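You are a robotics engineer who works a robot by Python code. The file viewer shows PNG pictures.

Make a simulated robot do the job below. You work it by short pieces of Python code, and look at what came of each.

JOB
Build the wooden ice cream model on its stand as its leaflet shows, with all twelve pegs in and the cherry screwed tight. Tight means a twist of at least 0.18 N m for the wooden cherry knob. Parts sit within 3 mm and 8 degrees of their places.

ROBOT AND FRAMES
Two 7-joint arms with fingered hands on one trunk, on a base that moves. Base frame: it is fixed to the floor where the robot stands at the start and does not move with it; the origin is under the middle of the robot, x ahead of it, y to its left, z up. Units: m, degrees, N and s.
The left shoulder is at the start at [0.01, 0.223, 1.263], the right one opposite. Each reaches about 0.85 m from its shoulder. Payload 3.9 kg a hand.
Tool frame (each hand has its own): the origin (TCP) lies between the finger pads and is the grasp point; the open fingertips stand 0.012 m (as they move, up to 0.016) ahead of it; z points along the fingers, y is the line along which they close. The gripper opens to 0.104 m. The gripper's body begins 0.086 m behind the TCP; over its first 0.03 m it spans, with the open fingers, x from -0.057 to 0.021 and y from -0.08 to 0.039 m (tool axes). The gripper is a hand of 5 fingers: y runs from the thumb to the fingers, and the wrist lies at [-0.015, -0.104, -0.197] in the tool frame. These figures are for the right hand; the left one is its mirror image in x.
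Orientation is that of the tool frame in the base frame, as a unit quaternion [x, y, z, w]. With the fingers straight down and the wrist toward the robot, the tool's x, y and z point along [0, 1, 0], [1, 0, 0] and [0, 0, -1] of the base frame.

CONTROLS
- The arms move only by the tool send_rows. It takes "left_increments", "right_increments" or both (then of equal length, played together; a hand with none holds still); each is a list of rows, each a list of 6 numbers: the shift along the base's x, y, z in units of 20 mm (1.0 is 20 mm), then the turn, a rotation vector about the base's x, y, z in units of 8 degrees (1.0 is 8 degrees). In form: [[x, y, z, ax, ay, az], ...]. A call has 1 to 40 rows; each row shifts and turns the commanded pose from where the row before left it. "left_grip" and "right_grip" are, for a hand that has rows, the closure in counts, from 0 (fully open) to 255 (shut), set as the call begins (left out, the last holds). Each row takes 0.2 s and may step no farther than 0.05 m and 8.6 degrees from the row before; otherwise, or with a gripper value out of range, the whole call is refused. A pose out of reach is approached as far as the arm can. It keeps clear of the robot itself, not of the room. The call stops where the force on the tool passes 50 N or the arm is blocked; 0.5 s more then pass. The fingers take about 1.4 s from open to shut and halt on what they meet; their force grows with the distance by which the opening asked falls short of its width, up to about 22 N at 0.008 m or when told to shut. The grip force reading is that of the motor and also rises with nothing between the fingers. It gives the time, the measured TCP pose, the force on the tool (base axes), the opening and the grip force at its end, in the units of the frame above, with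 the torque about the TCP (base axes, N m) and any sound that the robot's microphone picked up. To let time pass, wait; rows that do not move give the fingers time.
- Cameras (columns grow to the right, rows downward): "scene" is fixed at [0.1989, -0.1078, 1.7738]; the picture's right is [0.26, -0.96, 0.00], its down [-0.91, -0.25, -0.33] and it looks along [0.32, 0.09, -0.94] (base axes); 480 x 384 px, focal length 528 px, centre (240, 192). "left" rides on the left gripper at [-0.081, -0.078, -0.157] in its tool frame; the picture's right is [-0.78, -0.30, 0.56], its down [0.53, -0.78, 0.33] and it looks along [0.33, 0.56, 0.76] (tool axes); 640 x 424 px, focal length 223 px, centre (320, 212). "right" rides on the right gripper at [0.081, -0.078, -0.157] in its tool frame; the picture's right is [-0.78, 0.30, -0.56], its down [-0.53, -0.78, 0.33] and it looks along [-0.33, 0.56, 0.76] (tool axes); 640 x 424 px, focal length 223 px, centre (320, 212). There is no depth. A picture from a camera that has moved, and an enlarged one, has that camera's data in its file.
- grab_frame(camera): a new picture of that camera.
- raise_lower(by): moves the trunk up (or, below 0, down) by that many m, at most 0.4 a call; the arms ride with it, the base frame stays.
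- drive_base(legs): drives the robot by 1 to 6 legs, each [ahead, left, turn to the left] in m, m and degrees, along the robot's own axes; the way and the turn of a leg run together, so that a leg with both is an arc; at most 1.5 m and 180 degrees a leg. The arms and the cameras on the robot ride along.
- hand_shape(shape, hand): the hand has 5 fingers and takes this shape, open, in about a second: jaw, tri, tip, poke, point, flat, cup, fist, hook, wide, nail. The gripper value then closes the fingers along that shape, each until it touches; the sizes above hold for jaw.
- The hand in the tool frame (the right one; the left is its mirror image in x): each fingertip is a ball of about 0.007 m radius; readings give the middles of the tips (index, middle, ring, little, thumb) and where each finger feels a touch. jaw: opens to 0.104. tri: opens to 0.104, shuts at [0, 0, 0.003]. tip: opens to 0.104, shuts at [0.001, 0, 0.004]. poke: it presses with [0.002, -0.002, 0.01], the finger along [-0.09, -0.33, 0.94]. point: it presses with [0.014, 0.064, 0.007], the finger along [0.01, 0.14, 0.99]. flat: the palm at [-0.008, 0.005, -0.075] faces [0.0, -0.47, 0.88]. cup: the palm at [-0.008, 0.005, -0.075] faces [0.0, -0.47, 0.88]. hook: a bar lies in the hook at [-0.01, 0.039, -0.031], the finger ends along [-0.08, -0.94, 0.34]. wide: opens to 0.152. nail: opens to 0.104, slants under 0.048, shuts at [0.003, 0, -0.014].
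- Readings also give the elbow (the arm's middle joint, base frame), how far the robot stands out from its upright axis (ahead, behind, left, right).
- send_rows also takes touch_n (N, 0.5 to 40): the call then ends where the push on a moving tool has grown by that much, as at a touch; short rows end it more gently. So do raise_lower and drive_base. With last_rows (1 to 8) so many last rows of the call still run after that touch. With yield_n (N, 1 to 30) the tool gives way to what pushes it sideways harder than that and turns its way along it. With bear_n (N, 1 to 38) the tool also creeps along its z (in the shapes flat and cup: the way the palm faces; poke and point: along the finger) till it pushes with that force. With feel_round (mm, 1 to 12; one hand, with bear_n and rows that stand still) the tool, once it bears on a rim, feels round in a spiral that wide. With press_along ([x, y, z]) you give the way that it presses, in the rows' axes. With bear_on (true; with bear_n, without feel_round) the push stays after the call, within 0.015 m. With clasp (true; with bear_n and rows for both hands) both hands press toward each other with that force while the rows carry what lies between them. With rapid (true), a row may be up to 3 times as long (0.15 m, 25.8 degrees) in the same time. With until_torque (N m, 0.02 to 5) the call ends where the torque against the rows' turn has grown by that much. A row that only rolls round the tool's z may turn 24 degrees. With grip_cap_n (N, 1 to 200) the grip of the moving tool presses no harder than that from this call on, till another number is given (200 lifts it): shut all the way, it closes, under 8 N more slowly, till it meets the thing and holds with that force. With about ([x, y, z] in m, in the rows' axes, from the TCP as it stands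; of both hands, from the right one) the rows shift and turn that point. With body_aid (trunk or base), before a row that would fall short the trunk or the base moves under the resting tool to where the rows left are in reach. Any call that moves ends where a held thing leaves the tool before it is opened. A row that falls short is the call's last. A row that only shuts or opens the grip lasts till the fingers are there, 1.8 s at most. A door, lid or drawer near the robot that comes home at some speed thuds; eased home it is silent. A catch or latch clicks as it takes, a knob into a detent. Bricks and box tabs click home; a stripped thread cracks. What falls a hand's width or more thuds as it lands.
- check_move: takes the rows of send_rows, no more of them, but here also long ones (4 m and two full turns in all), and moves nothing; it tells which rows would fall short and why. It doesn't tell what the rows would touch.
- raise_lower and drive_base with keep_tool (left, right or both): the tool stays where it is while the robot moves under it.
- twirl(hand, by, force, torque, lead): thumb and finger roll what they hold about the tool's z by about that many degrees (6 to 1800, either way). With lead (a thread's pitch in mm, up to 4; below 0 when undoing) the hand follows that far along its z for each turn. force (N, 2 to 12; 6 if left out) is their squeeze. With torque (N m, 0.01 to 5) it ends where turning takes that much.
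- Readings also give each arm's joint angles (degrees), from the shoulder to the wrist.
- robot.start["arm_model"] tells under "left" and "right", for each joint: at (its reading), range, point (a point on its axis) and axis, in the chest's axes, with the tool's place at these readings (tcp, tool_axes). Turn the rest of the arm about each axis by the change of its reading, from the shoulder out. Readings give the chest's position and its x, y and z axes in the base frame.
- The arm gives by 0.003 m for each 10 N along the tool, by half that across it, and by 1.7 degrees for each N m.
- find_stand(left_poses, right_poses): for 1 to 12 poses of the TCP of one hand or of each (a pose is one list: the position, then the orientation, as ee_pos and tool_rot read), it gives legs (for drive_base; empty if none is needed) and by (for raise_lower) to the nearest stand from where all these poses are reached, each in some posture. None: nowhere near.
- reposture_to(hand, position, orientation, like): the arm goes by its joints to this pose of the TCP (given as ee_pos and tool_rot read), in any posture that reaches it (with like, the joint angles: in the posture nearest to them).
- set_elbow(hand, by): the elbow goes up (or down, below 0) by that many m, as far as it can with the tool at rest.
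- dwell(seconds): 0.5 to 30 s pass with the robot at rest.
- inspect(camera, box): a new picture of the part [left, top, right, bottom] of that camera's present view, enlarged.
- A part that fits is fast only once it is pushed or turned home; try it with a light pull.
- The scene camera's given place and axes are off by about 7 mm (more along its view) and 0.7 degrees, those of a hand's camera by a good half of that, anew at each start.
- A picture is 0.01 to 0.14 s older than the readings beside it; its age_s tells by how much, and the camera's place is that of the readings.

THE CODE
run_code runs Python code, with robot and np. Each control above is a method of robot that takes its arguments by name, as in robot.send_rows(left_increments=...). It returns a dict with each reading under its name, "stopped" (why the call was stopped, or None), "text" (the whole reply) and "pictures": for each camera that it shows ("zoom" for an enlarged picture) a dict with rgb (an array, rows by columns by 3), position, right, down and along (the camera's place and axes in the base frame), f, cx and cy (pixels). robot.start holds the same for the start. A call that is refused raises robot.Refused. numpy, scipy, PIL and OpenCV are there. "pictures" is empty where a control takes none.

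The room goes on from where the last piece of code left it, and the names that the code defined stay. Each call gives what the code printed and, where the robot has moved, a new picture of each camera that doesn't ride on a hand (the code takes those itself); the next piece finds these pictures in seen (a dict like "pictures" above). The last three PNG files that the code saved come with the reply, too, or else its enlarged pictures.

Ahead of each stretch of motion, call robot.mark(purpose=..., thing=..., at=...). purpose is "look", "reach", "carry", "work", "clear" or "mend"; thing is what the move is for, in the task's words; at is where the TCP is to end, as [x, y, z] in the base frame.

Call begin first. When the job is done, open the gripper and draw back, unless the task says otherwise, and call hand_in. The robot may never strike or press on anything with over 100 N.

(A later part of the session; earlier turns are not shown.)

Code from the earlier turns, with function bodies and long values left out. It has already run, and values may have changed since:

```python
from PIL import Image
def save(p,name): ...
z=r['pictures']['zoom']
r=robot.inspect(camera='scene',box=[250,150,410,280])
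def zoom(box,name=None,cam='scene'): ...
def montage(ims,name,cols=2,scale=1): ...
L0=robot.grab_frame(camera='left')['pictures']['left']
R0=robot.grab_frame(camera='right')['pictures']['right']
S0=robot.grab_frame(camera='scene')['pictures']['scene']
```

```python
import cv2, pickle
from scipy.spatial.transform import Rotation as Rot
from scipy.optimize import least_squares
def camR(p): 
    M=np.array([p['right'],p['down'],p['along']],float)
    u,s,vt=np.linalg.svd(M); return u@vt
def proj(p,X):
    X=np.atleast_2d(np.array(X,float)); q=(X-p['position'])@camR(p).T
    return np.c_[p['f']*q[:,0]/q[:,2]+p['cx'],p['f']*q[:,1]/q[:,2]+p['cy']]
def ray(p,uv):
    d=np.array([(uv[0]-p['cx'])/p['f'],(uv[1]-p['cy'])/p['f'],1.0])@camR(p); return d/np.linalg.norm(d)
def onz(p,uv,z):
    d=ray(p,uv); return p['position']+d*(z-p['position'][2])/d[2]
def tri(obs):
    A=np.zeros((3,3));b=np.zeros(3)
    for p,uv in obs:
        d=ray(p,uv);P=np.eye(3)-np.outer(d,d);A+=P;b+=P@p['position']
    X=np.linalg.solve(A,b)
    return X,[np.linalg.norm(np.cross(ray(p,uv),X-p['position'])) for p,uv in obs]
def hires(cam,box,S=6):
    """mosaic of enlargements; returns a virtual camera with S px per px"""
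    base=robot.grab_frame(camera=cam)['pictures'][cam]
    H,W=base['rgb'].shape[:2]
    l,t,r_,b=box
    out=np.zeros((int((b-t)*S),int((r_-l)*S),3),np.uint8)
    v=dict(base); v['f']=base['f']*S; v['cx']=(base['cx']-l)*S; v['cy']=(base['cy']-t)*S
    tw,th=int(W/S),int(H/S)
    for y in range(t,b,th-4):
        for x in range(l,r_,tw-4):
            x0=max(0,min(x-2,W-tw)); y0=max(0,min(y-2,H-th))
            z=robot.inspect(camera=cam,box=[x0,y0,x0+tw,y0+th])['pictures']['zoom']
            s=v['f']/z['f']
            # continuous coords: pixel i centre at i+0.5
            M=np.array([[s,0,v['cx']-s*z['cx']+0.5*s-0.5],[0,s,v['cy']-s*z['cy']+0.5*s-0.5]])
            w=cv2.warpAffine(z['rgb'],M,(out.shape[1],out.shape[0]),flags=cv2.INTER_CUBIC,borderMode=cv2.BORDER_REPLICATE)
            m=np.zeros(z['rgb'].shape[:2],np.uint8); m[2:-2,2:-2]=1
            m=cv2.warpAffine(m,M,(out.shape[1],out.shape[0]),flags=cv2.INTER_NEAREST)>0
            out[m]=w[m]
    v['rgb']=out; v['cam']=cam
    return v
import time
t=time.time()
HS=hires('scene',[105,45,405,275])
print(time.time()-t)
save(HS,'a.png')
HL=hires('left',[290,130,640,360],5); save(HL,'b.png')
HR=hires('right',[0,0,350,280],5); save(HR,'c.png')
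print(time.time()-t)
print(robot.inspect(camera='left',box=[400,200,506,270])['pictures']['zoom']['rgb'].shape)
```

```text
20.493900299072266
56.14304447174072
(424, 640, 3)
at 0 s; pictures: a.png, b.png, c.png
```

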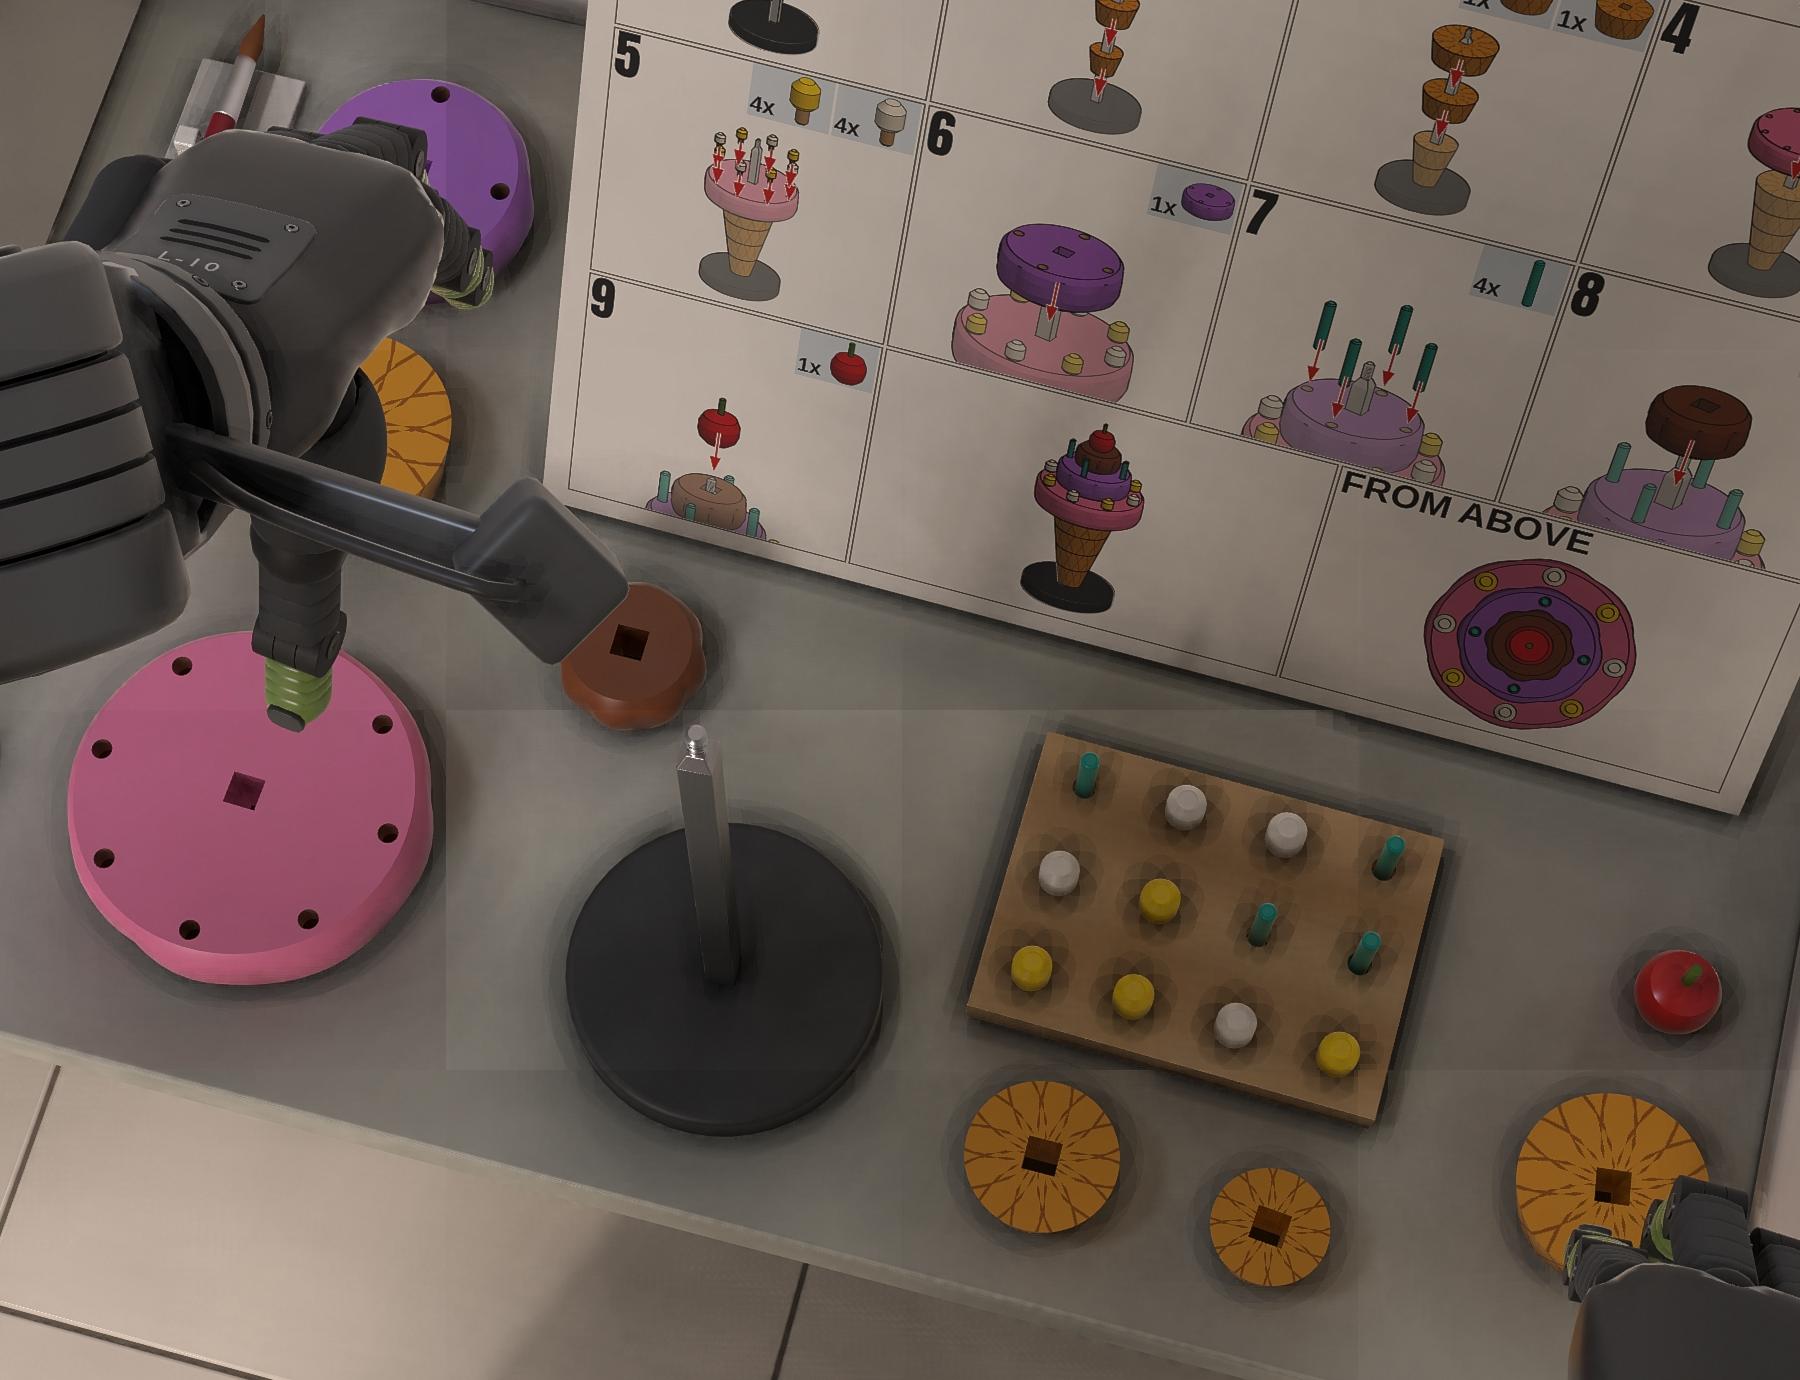

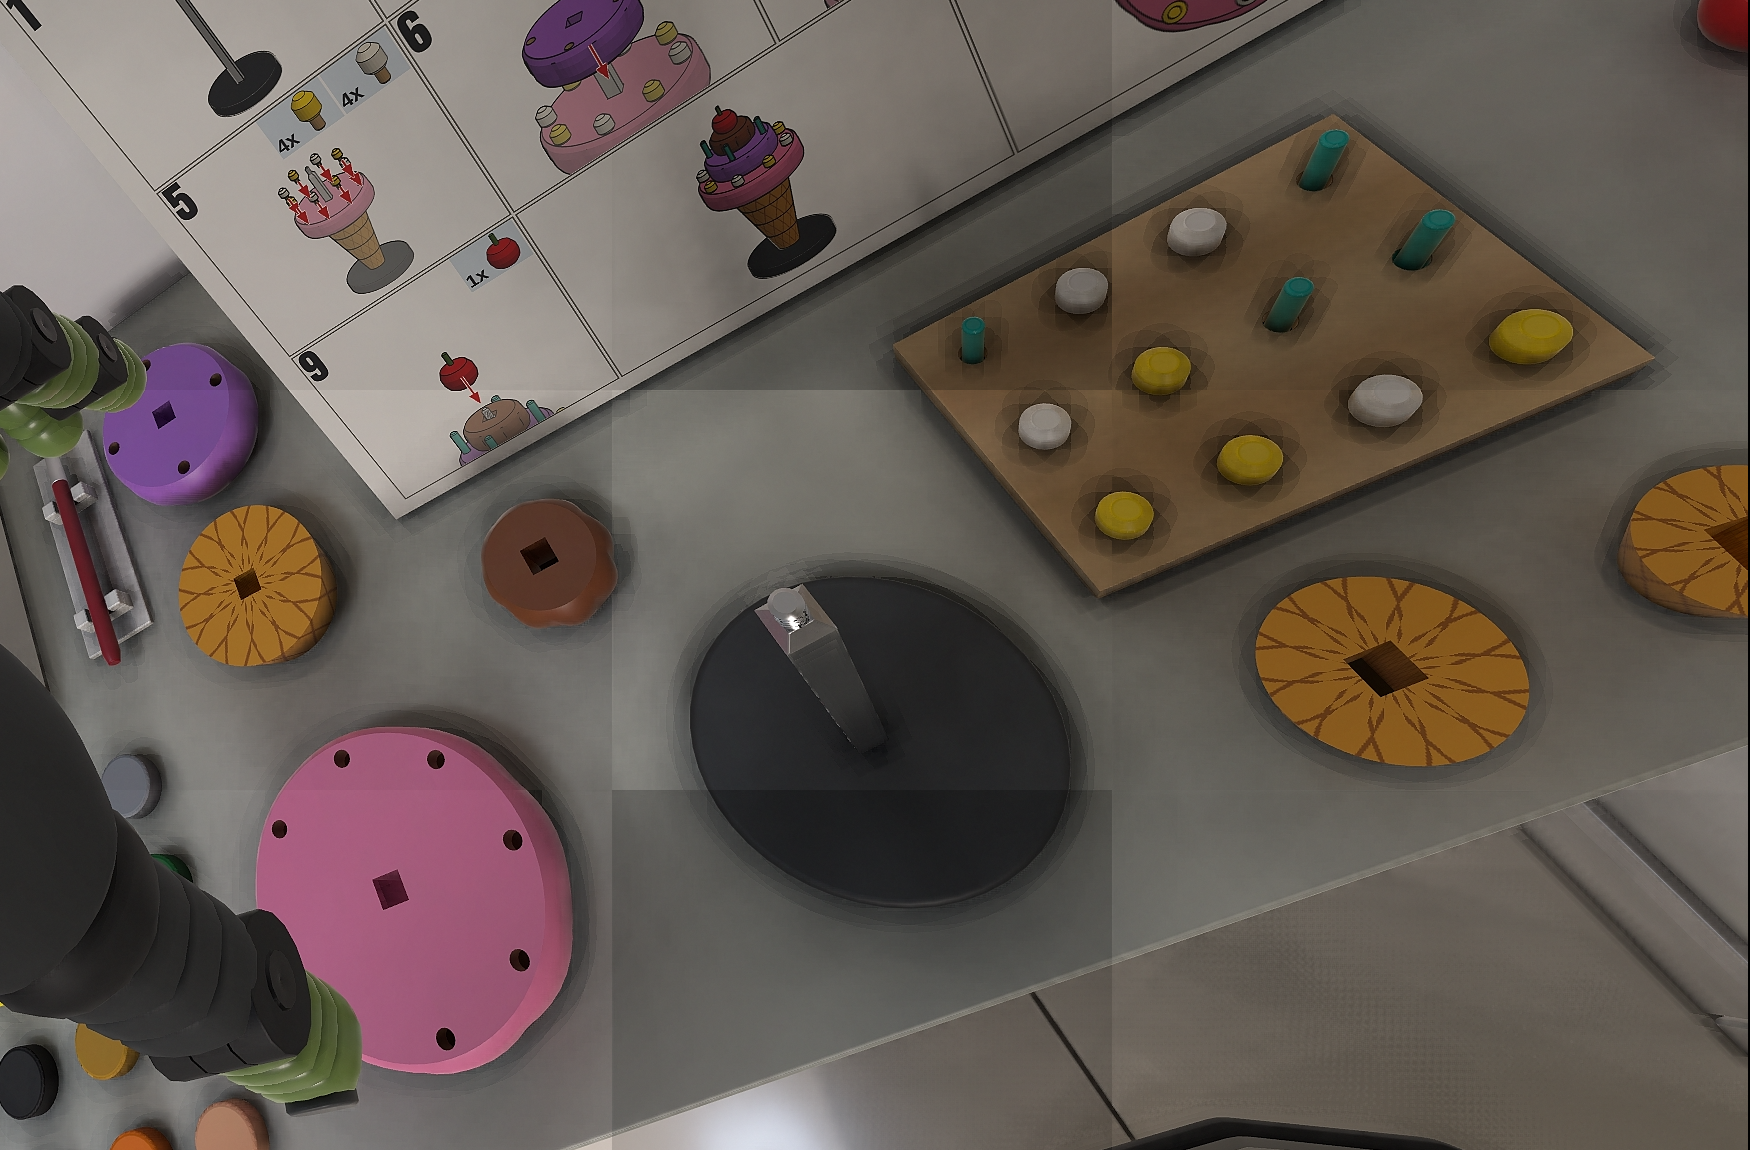

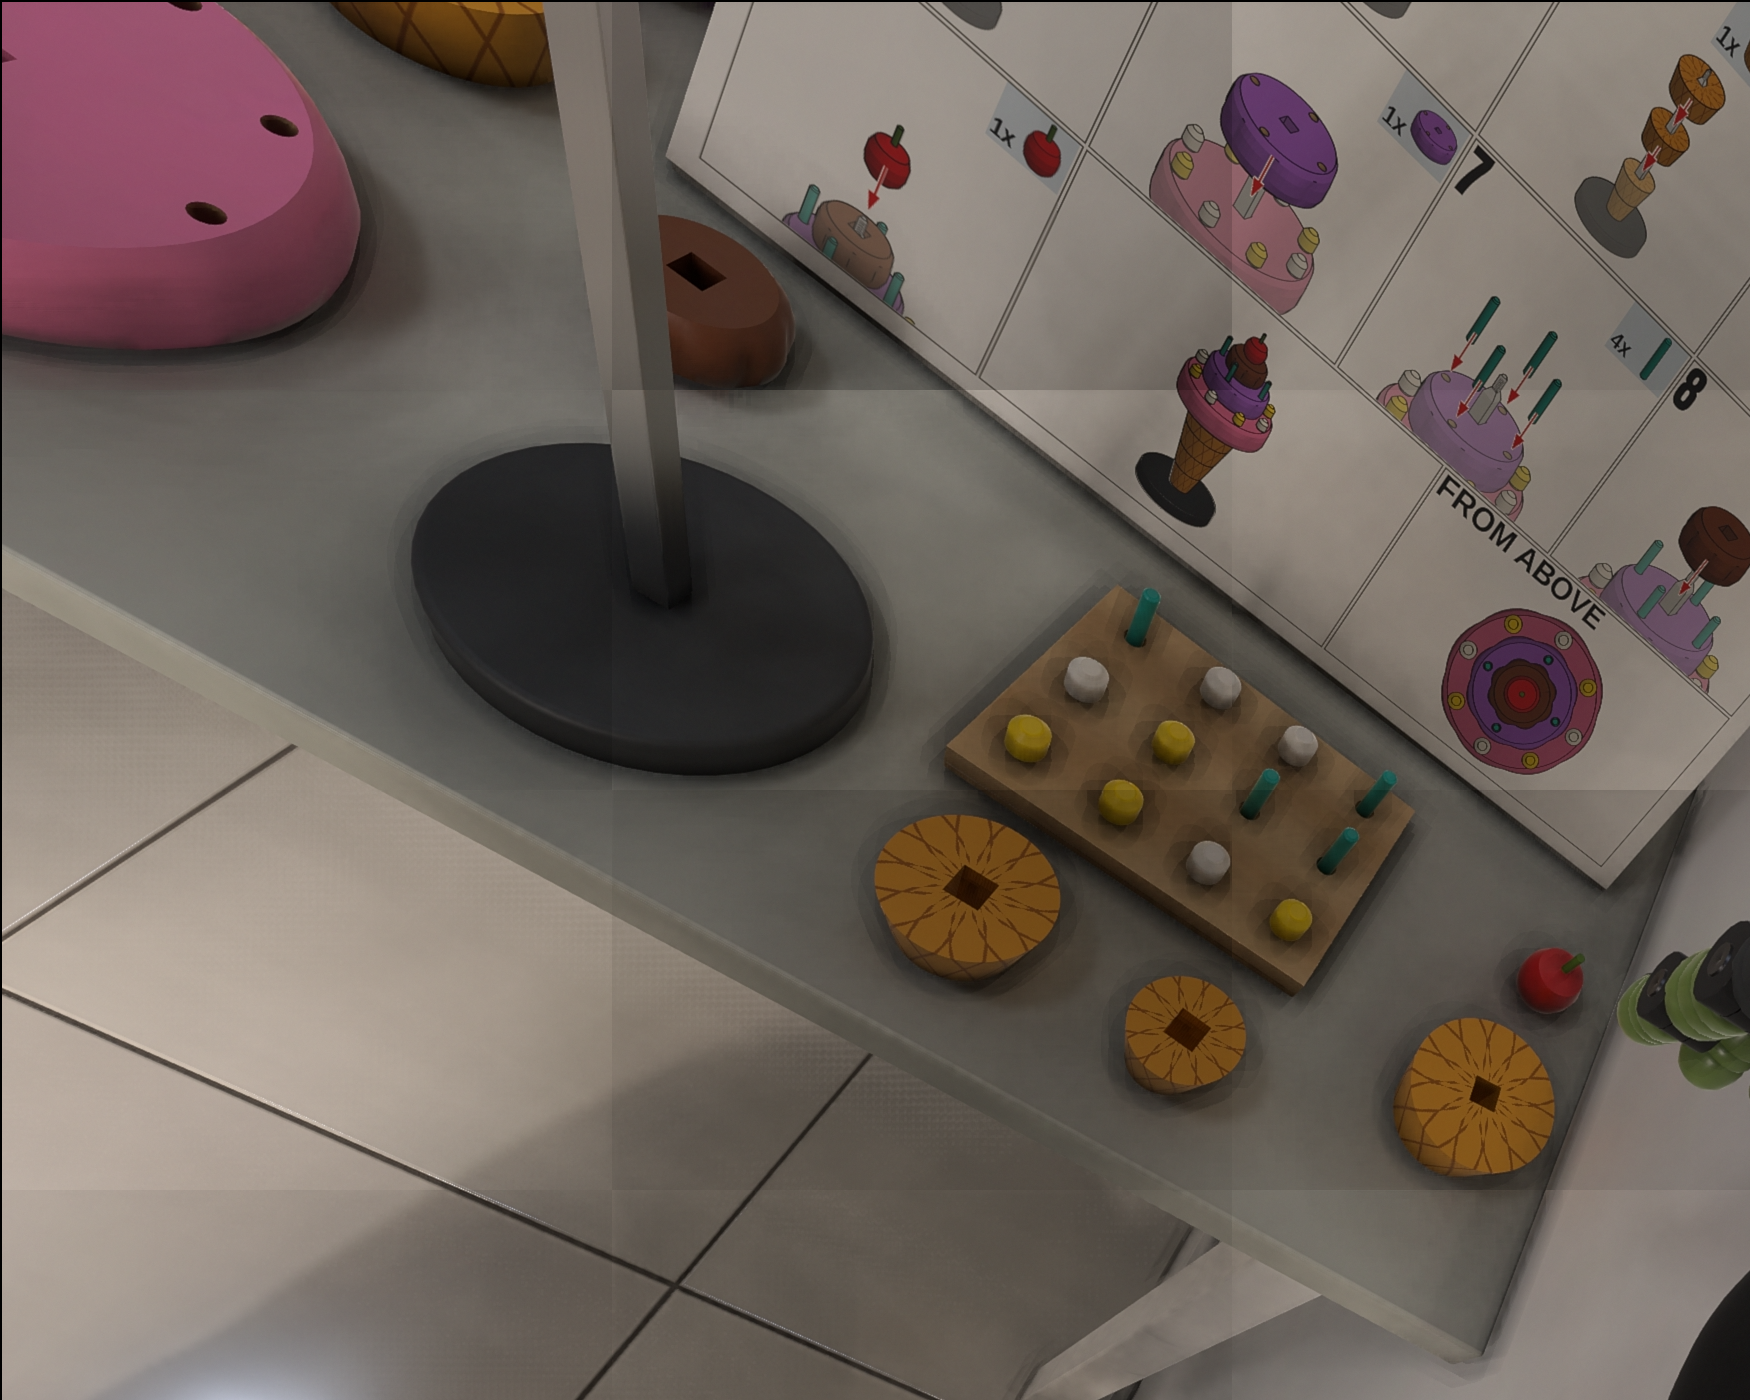

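```python
F={
'T1':((1089,761),(973,325),(1151,595)),
'T2':((1395,844),(1335,138),(1389,778)),
'T3':((1268,911),(1299,287),(1271,775)),
'T4':((1372,940),(1439,219),(1351,834)),
'B1':((1049,732),(894,350),(1119,586)),
'B2':((1444,839),(1333,115),(1414,811)),
'B3':((968,1004),(1101,591),(947,746)),
'B4':((1376,1116),(1655,357),(1302,986)),
's2a':((1029,1136),(1345,662),(965,865)),
's2b':((1063,1144),(1388,641),(998,885)),
's2c':((1055,1176),(1428,677),(977,910)),
's2d':((1021,1168),(1384,697),(943,889)),
's1a':((1259,1205),(1706,535),(1184,1008)),
's1b':((1292,1215),None,(1210,1029)),
's1c':((1281,1247),None,(1190,1051)),
's1d':((1248,1236),None,(1163,1030)),
's3a':((1597,1167),None,(1476,1076)),
's3b':((1631,1171),None,(1501,1087)),
's3c':((1629,1206),None,(1494,1112)),
's3d':((1594,1202),None,(1468,1101)),
'bra':((617,625),(520,549),(690,252)),
'brb':((649,631),(548,537),(726,274)),
'brc':((641,661),(558,562),(702,291)),
'brd':((609,654),(531,575),(667,267)),
'ph1':((182,666),(279,829),None),
'ph3':((382,724),(436,760),None),
'ph4':((388,833),(513,840),(279,126)),
'ph5':((308,919),(519,960),(206,213)),
'ph6':((189,930),(446,1039),None),
'pa':((232,771),(372,879),None),
'pb':((265,780),(402,869),None),
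'pc':((256,810),(409,901),None),
'pd':((223,801),(379,910),None),
'l1':((569,489),(406,498),(700,158)),
'l2':((848,562),(620,376),(978,374)),
'l3':((1279,677),(1016,153),(1324,647)),
'l4':((1720,792),None,(1601,866)),
'l5':((885,346),(514,215),(1086,148)),
'post':((697,733),(786,601),None),
'pu1':((440,94),(147,364),None),
'pu2':((499,191),(216,379),None),
'cht':((1694,970),None,(1580,958)),
}
cams=[HS,HL,HR]
for k,v in F.items():
    X,e=tri([(c,uv) for c,uv in zip(cams,v) if uv]); print(k,X.round(4),np.round(np.array(e)*1000,1))
```

```text
T1 [ 0.576  -0.098   0.8109] [9.5 8.5 1.4]
T2 [ 0.5723 -0.2004  0.8129] [10.4  8.5  2.3]
T3 [ 0.5385 -0.1651  0.8148] [10.4  8.7  2.5]
T4 [ 0.5374 -0.1991  0.8153] [10.5  8.5  2.6]
B1 [ 0.5923 -0.0815  0.7848] [10.1 10.   1.3]
B2 [ 0.5881 -0.2177  0.7876] [10.6  8.8  2.1]
B3 [ 0.4902 -0.0793  0.7917] [10.6  8.7  3.4]
B4 [ 0.4863 -0.2138  0.7942] [11.8  8.5  4. ]
s2a [ 0.4478 -0.109   0.8105] [10.5  8.6  4.3]
s2b [ 0.4483 -0.1195  0.81  ] [10.4  8.3  4.1]
s2c [ 0.4374 -0.1197  0.8112] [10.4  8.   4.4]
s2d [ 0.4369 -0.1091  0.8121] [10.4  8.2  4.5]
s1a [ 0.4442 -0.1827  0.8125] [10.9  8.9  4.5]
s1b [ 0.4729 -0.1992  0.7459] [0.3 0.3]
s1c [ 0.4618 -0.1979  0.744 ] [0. 0.]
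s1d [ 0.4611 -0.1859  0.7491] [0.3 0.3]
s3a [ 0.5071 -0.2927  0.769 ] [3.6 3.6]
s3b [ 0.5073 -0.3031  0.7726] [3.9 3.9]
s3c [ 0.4954 -0.3045  0.7731] [3.9 3.9]
s3d [ 0.4951 -0.2939  0.7692] [3.7 3.7]
bra [0.5878 0.068  0.7983] [8.7 7.9 0.8]
brb [0.5864 0.056  0.8015] [9.4 8.8 0.8]
brc [0.5764 0.0568 0.7993] [9.2 8.8 0.9]
brd [0.5772 0.0682 0.7976] [8.8 8.5 0.9]
ph1 [0.5096 0.1728 0.8837] [5.5 5.5]
ph3 [0.4902 0.095  0.9423] [2.7 2.7]
ph4 [0.4892 0.1038 0.8468] [ 4.3 11.9 13.2]
ph5 [0.4644 0.1206 0.8251] [ 8.  18.9 24.8]
ph6 [0.4343 0.1457 0.8801] [2.4 2.4]
pa [0.4805 0.145  0.892 ] [4. 4.]
pb [0.4779 0.1321 0.9002] [4.1 4.1]
pc [0.4687 0.1324 0.9011] [2.9 2.9]
pd [0.471  0.145  0.8935] [2.9 2.9]
l1 [0.6394 0.1023 0.7823] [8.5 8.2 0.5]
l2 [0.6378 0.0009 0.7826] [8.5 8.5 0.3]
l3 [ 0.6335 -0.1524  0.7841] [9.2 8.8 0.7]
l4 [ 0.6506 -0.3091  0.7626] [2.4 2.4]
l5 [6.846e-01 7.000e-04 8.546e-01] [6.9 8.  1.4]
post [ 0.4651 -0.0016  1.056 ] [5.8 5.8]
pu1 [0.8089 0.2077 0.7432] [4.7 4.7]
pu2 [0.7889 0.1806 0.7186] [4.5 4.5]
cht [ 0.5752 -0.3078  0.7871] [3.5 3.5]
at 0 s; pictures: none, as the robot has not moved
```

```python
def corr(p,d):
    """camera with correction d=(dt in cam axes, rotvec in cam axes)"""
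    q=dict(p); R=camR(p); q['position']=p['position']+d[:3]@R
    R2=Rot.from_rotvec(d[3:]).as_matrix().T@R
    q['right'],q['down'],q['along']=R2; return q
keys=[k for k in F if not k.startswith('p') or k=='post']
groups=[['T1','T2','T3','T4'],['B1','B2','B3','B4'],['s2a','s2b','s2c','s2d','s1a','s1b','s1c','s1d','s3a','s3b','s3c','s3d'],['bra','brb','brc','brd'],['l1','l2','l3','l4']]
def res(x):
    cs=[corr(c,x[6*i:6*i+6]) for i,c in enumerate(cams)]
    P=dict(zip(keys,x[18:].reshape(-1,3))); r=[]
    for k in keys:
        for c,uv in zip(cs,F[k]):
            if uv: r+=list((proj(c,P[k])[0]-uv)/1.5)
    for g in groups:
        z=np.array([P[k][2] for k in g]); r+=list((z-z.mean())/0.0004)
    for i,(a,b) in enumerate([(0.006,0.6),(0.003,0.3),(0.003,0.3)]):
        r+=list(x[6*i:6*i+3]/a)+list(x[6*i+3:6*i+6]/np.radians(b))
    return np.array(r)
x0=np.r_[np.zeros(18),np.concatenate([tri([(c,uv) for c,uv in zip(cams,F[k]) if uv])[0] for k in keys])]
s=least_squares(res,x0,loss='soft_l1')
print(s.cost,len(s.fun))
for i in range(3): print(s.x[6*i:6*i+3].round(4),np.degrees(s.x[6*i+3:6*i+6]).round(2))
cs=[corr(c,s.x[6*i:6*i+6]) for i,c in enumerate(cams)]
for k,v in F.items():
    X,e=tri([(c,uv) for c,uv in zip(cs,v) if uv]); print(k,X.round(4),np.round(np.array(e)*1000,1))
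```

```text
24.426920650913054 212
[ 0.0044  0.0069 -0.0023] [-0.38 -0.41  0.14]
[ 0.0017 -0.0027  0.0021] [ 0.05 -0.02 -0.3 ]
[-0.0022 -0.0012 -0.0049] [-0.06  0.2  -0.05]
T1 [ 0.5678 -0.0979  0.8191] [0.2 0.3 0.1]
T2 [ 0.5656 -0.199   0.8188] [0.2 0.4 0.3]
T3 [ 0.5326 -0.1644  0.8195] [0.1 0.1 0. ]
T4 [ 0.532  -0.1982  0.8193] [0.2 0.1 0.1]
B1 [ 0.5835 -0.0818  0.7939] [0.5 1.3 0.8]
B2 [ 0.581  -0.2161  0.7939] [0.1 0.1 0.2]
B3 [ 0.4854 -0.0796  0.7946] [0.2 0.1 0.1]
B4 [ 0.4827 -0.2139  0.794 ] [0.8 0.4 0.7]
s2a [ 0.4441 -0.1092  0.8102] [0.1 0.3 0.4]
s2b [ 0.4447 -0.1198  0.8096] [0.2 0.1 0.1]
s2c [ 0.4339 -0.12    0.81  ] [0.1 0.2 0.2]
s2d [ 0.4334 -0.1094  0.8111] [0.3 0.2 0.2]
s1a [ 0.4412 -0.1832  0.8103] [0.1 0.8 0.7]
s1b [ 0.4418 -0.1941  0.8071] [0. 0.]
s1c [ 0.4304 -0.1926  0.8094] [0.1 0.1]
s1d [ 0.4305 -0.1821  0.8121] [0.1 0.1]
s3a [ 0.4809 -0.2823  0.8092] [0. 0.]
s3b [ 0.482  -0.2925  0.8106] [0. 0.]
s3c [ 0.4706 -0.2936  0.8116] [0.1 0.1]
s3d [ 0.4694 -0.2832  0.8103] [0. 0.]
bra [0.5785 0.0645 0.8079] [0.5 0.8 0.4]
brb [0.5772 0.0529 0.811 ] [0.7 0.6 0.1]
brc [0.5677 0.0537 0.8082] [0.2 0.3 0.1]
brd [0.5685 0.065  0.8065] [0.5 0.4 0.3]
ph1 [0.5245 0.1975 0.8141] [0.1 0.1]
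ph3 [0.5214 0.1272 0.816 ] [0.2 0.2]
ph4 [0.4835 0.1013 0.851 ] [ 9.1  3.9 12.8]
ph5 [0.4595 0.1189 0.8273] [13.5 10.8 24.2]
ph6 [0.4389 0.1659 0.8131] [0.3 0.3]
pa [0.495  0.1709 0.8097] [0.4 0.4]
pb [0.4938 0.1583 0.8118] [1.1 1.1]
pc [0.4816 0.1567 0.8191] [0. 0.]
pd [0.4829 0.1693 0.8163] [0.6 0.6]
l1 [0.6279 0.0975 0.794 ] [0.  0.2 0.2]
l2 [ 0.626  -0.0015  0.7949] [0.3 0.2 0.1]
l3 [ 0.6234 -0.1512  0.7941] [0.5 0.3 0.2]
l4 [ 0.6211 -0.3003  0.7934] [0.3 0.3]
l5 [ 0.6697 -0.002   0.8678] [0.2 0.3 0.1]
post [ 4.7460e-01 -8.0000e-04  1.0077e+00] [0. 0.]
pu1 [0.757  0.1818 0.8086] [0.5 0.5]
pu2 [0.7235 0.1498 0.8112] [0.2 0.2]
cht [ 0.5488 -0.2985  0.8183] [0.2 0.2]
at 0 s; pictures: none, as the robot has not moved
```

```python
dS,dL,dR=s.x[:6].copy(),s.x[6:12].copy(),s.x[12:18].copy()
cS,cL,cR=cs
def ortho(p,c,z,half=0.05,res=0.0002):
    """top view: up = +x, left = +y"""
    n=int(2*half/res); a=(np.arange(n)+0.5)*res-half
    X=c[0]-a[:,None]+0*a[None,:]; Y=c[1]-a[None,:]+0*a[:,None]
    uv=proj(p,np.c_[X.ravel(),Y.ravel(),np.full(n*n,z)]).astype(np.float32)-0.5
    im=cv2.remap(p['rgb'],uv[:,0].reshape(n,n),uv[:,1].reshape(n,n),cv2.INTER_CUBIC)
    return im
def grid(im,half,step=0.01):
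    im=im.copy(); n=im.shape[0]
    for k in np.arange(-int(half/step+1e-6),int(half/step+1e-6)+1):
        u=int(round(n/2+k*step/half*n/2))
        if 0<=u<n:
            col=(0,255,0) if k==0 else (0,200,255)
            im[u,::4]=col; im[::4,u]=col
    return im
# table things
print('board bottom',tri([(cS,(969,1016)),(cR,(946,764))]), tri([(cS,(1373,1126)),(cR,(1293,998))]))
for uv in [(1482,1355),(1600,1050),(1697,792)]: print('table right edge',onz(cR,uv,0.78))
for uv in [(10,548),(900,1040),(1480,1345)]: print('table front',onz(cR,uv,0.78))
r0=corr(R0,dR); s0=corr(S0,dS); l0=corr(L0,dL)
for uv in [(445/2,570/2),(392/2,668/2),(425/2,580/2),(378/2,672/2)]: print('floor',onz(r0,uv,0))
print('corner', tri([(s0,(1140/2.5,100/2.5)),(r0,(852/2,112/2))]))
print('wall corner', tri([(s0,(1195/2.5,25/2.5)),(r0,(995/2,3/2))]))
ims=[]
for p,c,z in [(cS,(0.436,-0.188),0.81),(cR,(0.436,-0.188),0.81),(cS,(0.439,-0.1146),0.81),(cR,(0.439,-0.1146),0.81),(cS,(0.476,-0.288),0.81),(cR,(0.476,-0.288),0.81),(cL,(0.645,0.18),0.81),(cS,(0.645,0.18),0.81),(cL,(0.573,0.059),0.808)]:
    ims.append(grid(ortho(p,c,z),0.05))
montage(ims,'a.png',3)
montage([zoom([380,100,480,384])['rgb'],zoom([170,130,390,424],cam='right')['rgb'],zoom([280,0,560,220],cam='right')['rgb']],'b.png',2,1.3)
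```

```text
board bottom (array([ 0.48440569, -0.0805777 ,  0.78585731]), [np.float64(0.00018971232851352284), np.float64(0.00018971232851339414)]) (array([ 0.48445369, -0.21489804,  0.77898799]), [np.float64(0.00039009948201875226), np.float64(0.0003900994820188604)])
table right edge [ 0.39986072 -0.33767551  0.78      ]
table right edge [ 0.54492511 -0.33808466  0.78      ]
table right edge [ 0.71973786 -0.33707309  0.78      ]
table front [0.39935646 0.09257168 0.78      ]
table front [ 0.39851135 -0.12210259  0.78      ]
table front [ 0.40278321 -0.33549127  0.78      ]
floor [ 0.44679469 -0.35334215  0.        ]
floor [ 0.2378316  -0.35694077  0.        ]
floor [ 0.4109449  -0.32543692  0.        ]
floor [ 0.22363518 -0.33635568  0.        ]
corner (array([ 0.77197107, -0.31097811,  1.04399169]), [np.float64(0.0009652875981173308), np.float64(0.000965287598117147)])
wall corner (array([ 0.74445042, -0.31095491,  1.14947875]), [np.float64(0.004631405779471516), np.float64(0.004631405779471714)])
at 0 s; pictures: a.png, b.png
```

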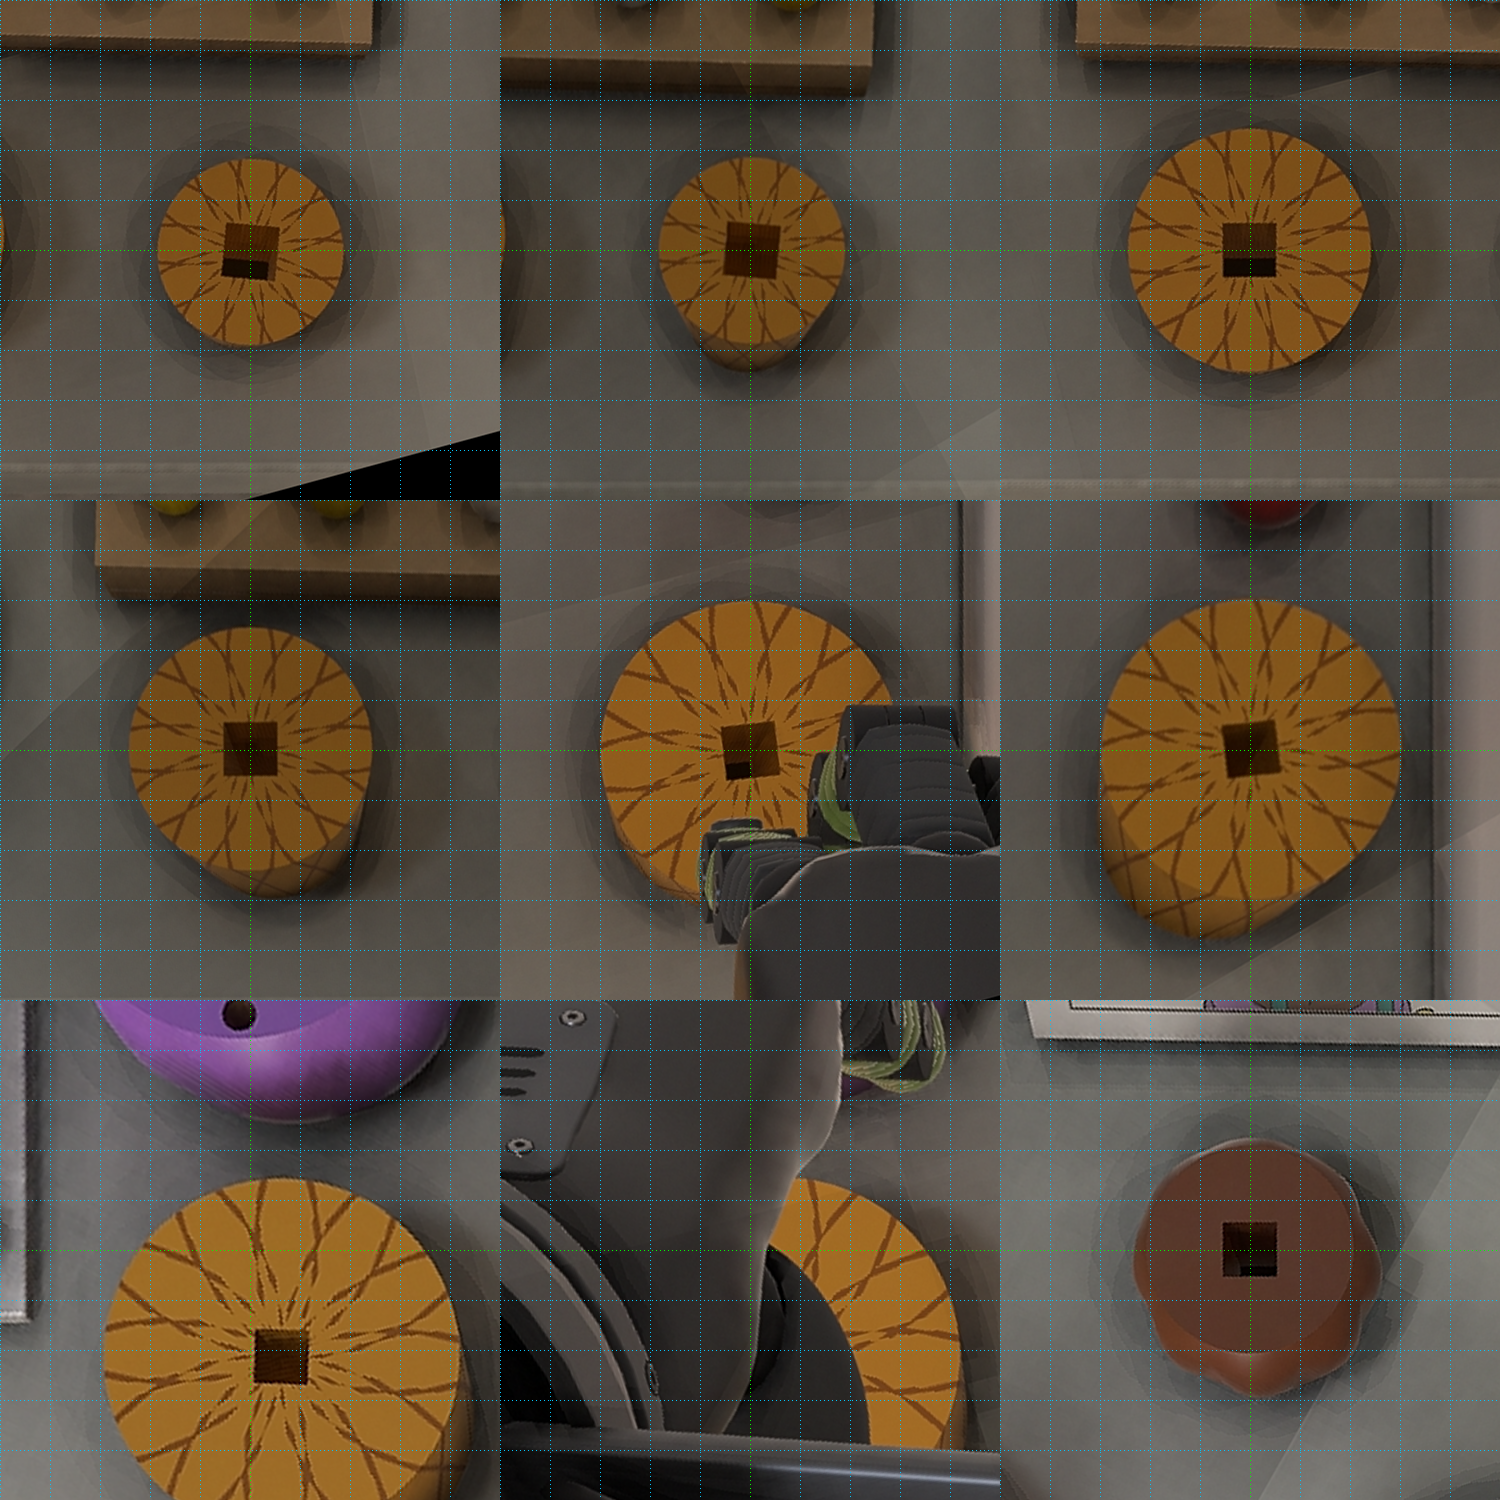

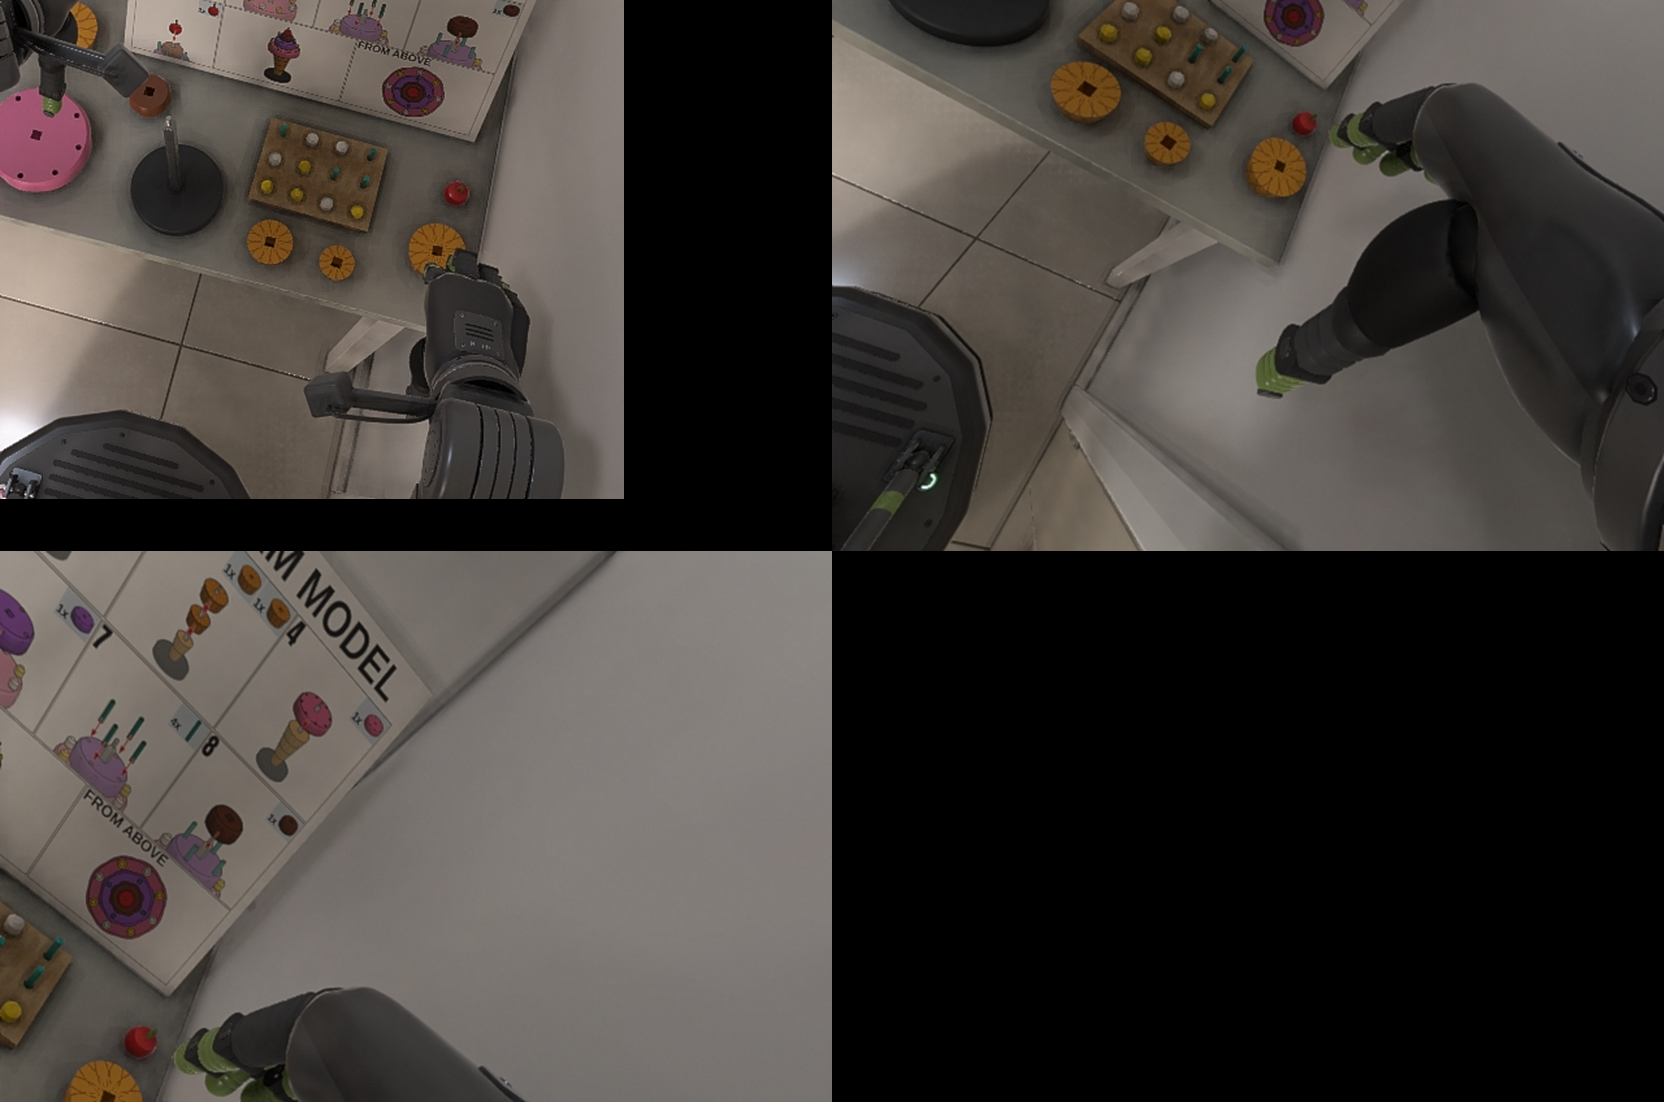

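```python
ST=dict(robot.start)
AM=robot.start['arm_model']
Rdown=np.array([[0,1,0],[1,0,0],[0,0,-1]],float).T
def Rz(d): return Rot.from_euler('z',d,degrees=True).as_matrix()
def ori(hand,yaw=0,lean=0,pitch=0):
    # lean: body leans to the little finger side; pitch: body leans to the thumb side
    s=1 if hand=='right' else -1
    return Rz(yaw)@Rot.from_euler('x',s*lean,degrees=True).as_matrix()@Rot.from_euler('y',-pitch,degrees=True).as_matrix()@Rdown
print(ori('right',0,30).round(2))
def pose(hand,st=None):
    st=st or ST
    return np.array(st[hand+'_ee_pos'],float),Rot.from_quat(st[hand+'_tool_rot']).as_matrix()
def fk(hand,q,cpos=None,cax=None):
    m=AM[hand]; R=np.eye(3); t=np.zeros(3); pts=[]
    for i in range(7):
        p=np.array(m['point'][i]); a=np.array(m['axis'][i]); a=a/np.linalg.norm(a)
        pts.append(R@p+t)
        Ri=Rot.from_rotvec(a*np.radians(q[i]-m['at'][i])).as_matrix()
        t=R@(p-Ri@p)+t; R=R@Ri
    tcp=R@np.array(m['tcp'])+t; Rt=R@np.array(m['tool_axes']).T
    C=np.array(ST['chest axes'] if cax is None else cax).T; c=np.array(ST['chest position'] if cpos is None else cpos)
    return C@tcp+c,C@Rt,np.array(pts)@C.T+c
for h in ('left','right'):
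    p,R,pts=fk(h,ST[h+'_joint angles']); print(p,pose(h)[0],pts[3],ST[h+'_elbow'])
def rows_to(p0,R0,p1,R1,n=1):
    d=(np.array(p1)-p0)/0.02/n; w=np.degrees(Rot.from_matrix(R1@R0.T).as_rotvec())/8/n
    return [list(map(float,np.r_[d,w]))]*n
p0,R0_=pose('left')
for nm,p,R in [('s3',(0.476,-0.288,0.80),ori('left',0,30)),('s3b',(0.476,-0.288,0.80),ori('left',-20,30)),('cherry',(0.547,-0.297,0.795),ori('left',-40,0)),('purple',(0.723,0.183,0.795),ori('left',0,20)),('s4',(0.624,0.174,0.80),ori('left',20,30))]:
    r=robot.check_move(left_increments=rows_to(p0,R0_,p,R,1)); print(nm,r['text'])
print(r.keys())
```

```text
[[ 0.    1.    0.  ]
 [ 0.87  0.    0.5 ]
 [ 0.5   0.   -0.87]]
[0.50014622 0.08585553 1.07653069] [0.4988 0.0848 1.0759] [0.29352273 0.37060442 1.18124728] [0.2909, 0.3681, 1.1822]
[ 0.34965542 -0.2609938   0.99237812] [ 0.3497 -0.2616  0.9926] [ 0.06675797 -0.28135808  0.94492259] [0.0669, -0.2817, 0.9458]
s3 left hand would fall short: row 1 (row 1: the arm would meet the robot's body; short by 0.026 m and 2.0 degrees; the last pose is in reach with the trunk moved by -0.1 m; with body_aid the robot looks for a place from which the rows are in reach)
left fingertips at the last pose, as now bent (base frame): [[0.534, -0.294, 0.802], [0.535, -0.28, 0.792], [0.536, -0.263, 0.787], [0.533, -0.241, 0.796], [0.417, -0.288, 0.8]]
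s3b left hand would fall short: row 1 (row 1: the arm would meet the robot's body; short by 0.018 m and 1.0 degrees; the last pose is in reach with the trunk moved by -0.1 m; with body_aid the robot looks for a place from which the rows are in reach)
left fingertips at the last pose, as now bent (base frame): [[0.528, -0.314, 0.802], [0.534, -0.301, 0.792], [0.541, -0.285, 0.787], [0.546, -0.263, 0.796], [0.42, -0.268, 0.8]]
cherry left hand would fall short: row 1 (row 1: the arm would meet the robot's body; short by 0.103 m and 9.0 degrees; no clear posture reaches the last pose from here; it does with the base 0.1 m ahead and 0.0 to the left and the trunk moved by -0.15; with body_aid the robot looks for a place from which the rows are in reach)
left fingertips at the last pose, as now bent (base frame): [[0.588, -0.338, 0.793], [0.599, -0.326, 0.792], [0.611, -0.314, 0.796], [0.618, -0.3, 0.815], [0.502, -0.259, 0.794]]
purple left hand would fall short: row 1 (row 1: the arm is stretched; short by 0.047 m and 3.0 degrees; the last pose is in reach with the trunk moved by -0.2 m; with body_aid the robot looks for a place from which the rows are in reach)
left fingertips at the last pose, as now bent (base frame): [[0.781, 0.177, 0.796], [0.782, 0.193, 0.789], [0.783, 0.21, 0.787], [0.78, 0.231, 0.799], [0.664, 0.183, 0.794]]
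s4 every row is in reach
left fingertips at the last pose, as now bent (base frame): [[0.681, 0.188, 0.802], [0.677, 0.202, 0.792], [0.672, 0.218, 0.787], [0.662, 0.238, 0.796], [0.569, 0.153, 0.8]]
dict_keys(['stopped', 'text', 'every row is in reach', 'left fingertips at the last pose, as now bent (base frame)', 'pictures'])
at 0 s; pictures: scene
```

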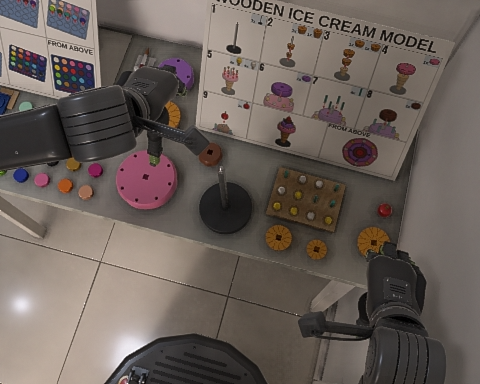

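```python
W1=hires('right',[170,240,310,400],6); save(W1,'a.png')
W2=hires('scene',[290,270,400,384],6); save(W2,'b.png')
W3=hires('scene',[380,0,480,260],4)
W4=hires('right',[310,0,520,200],4)
montage([W3['rgb'],W4['rgb']],'c.png',2)
```

```text
at 0 s; pictures: a.png, b.png, c.png
```

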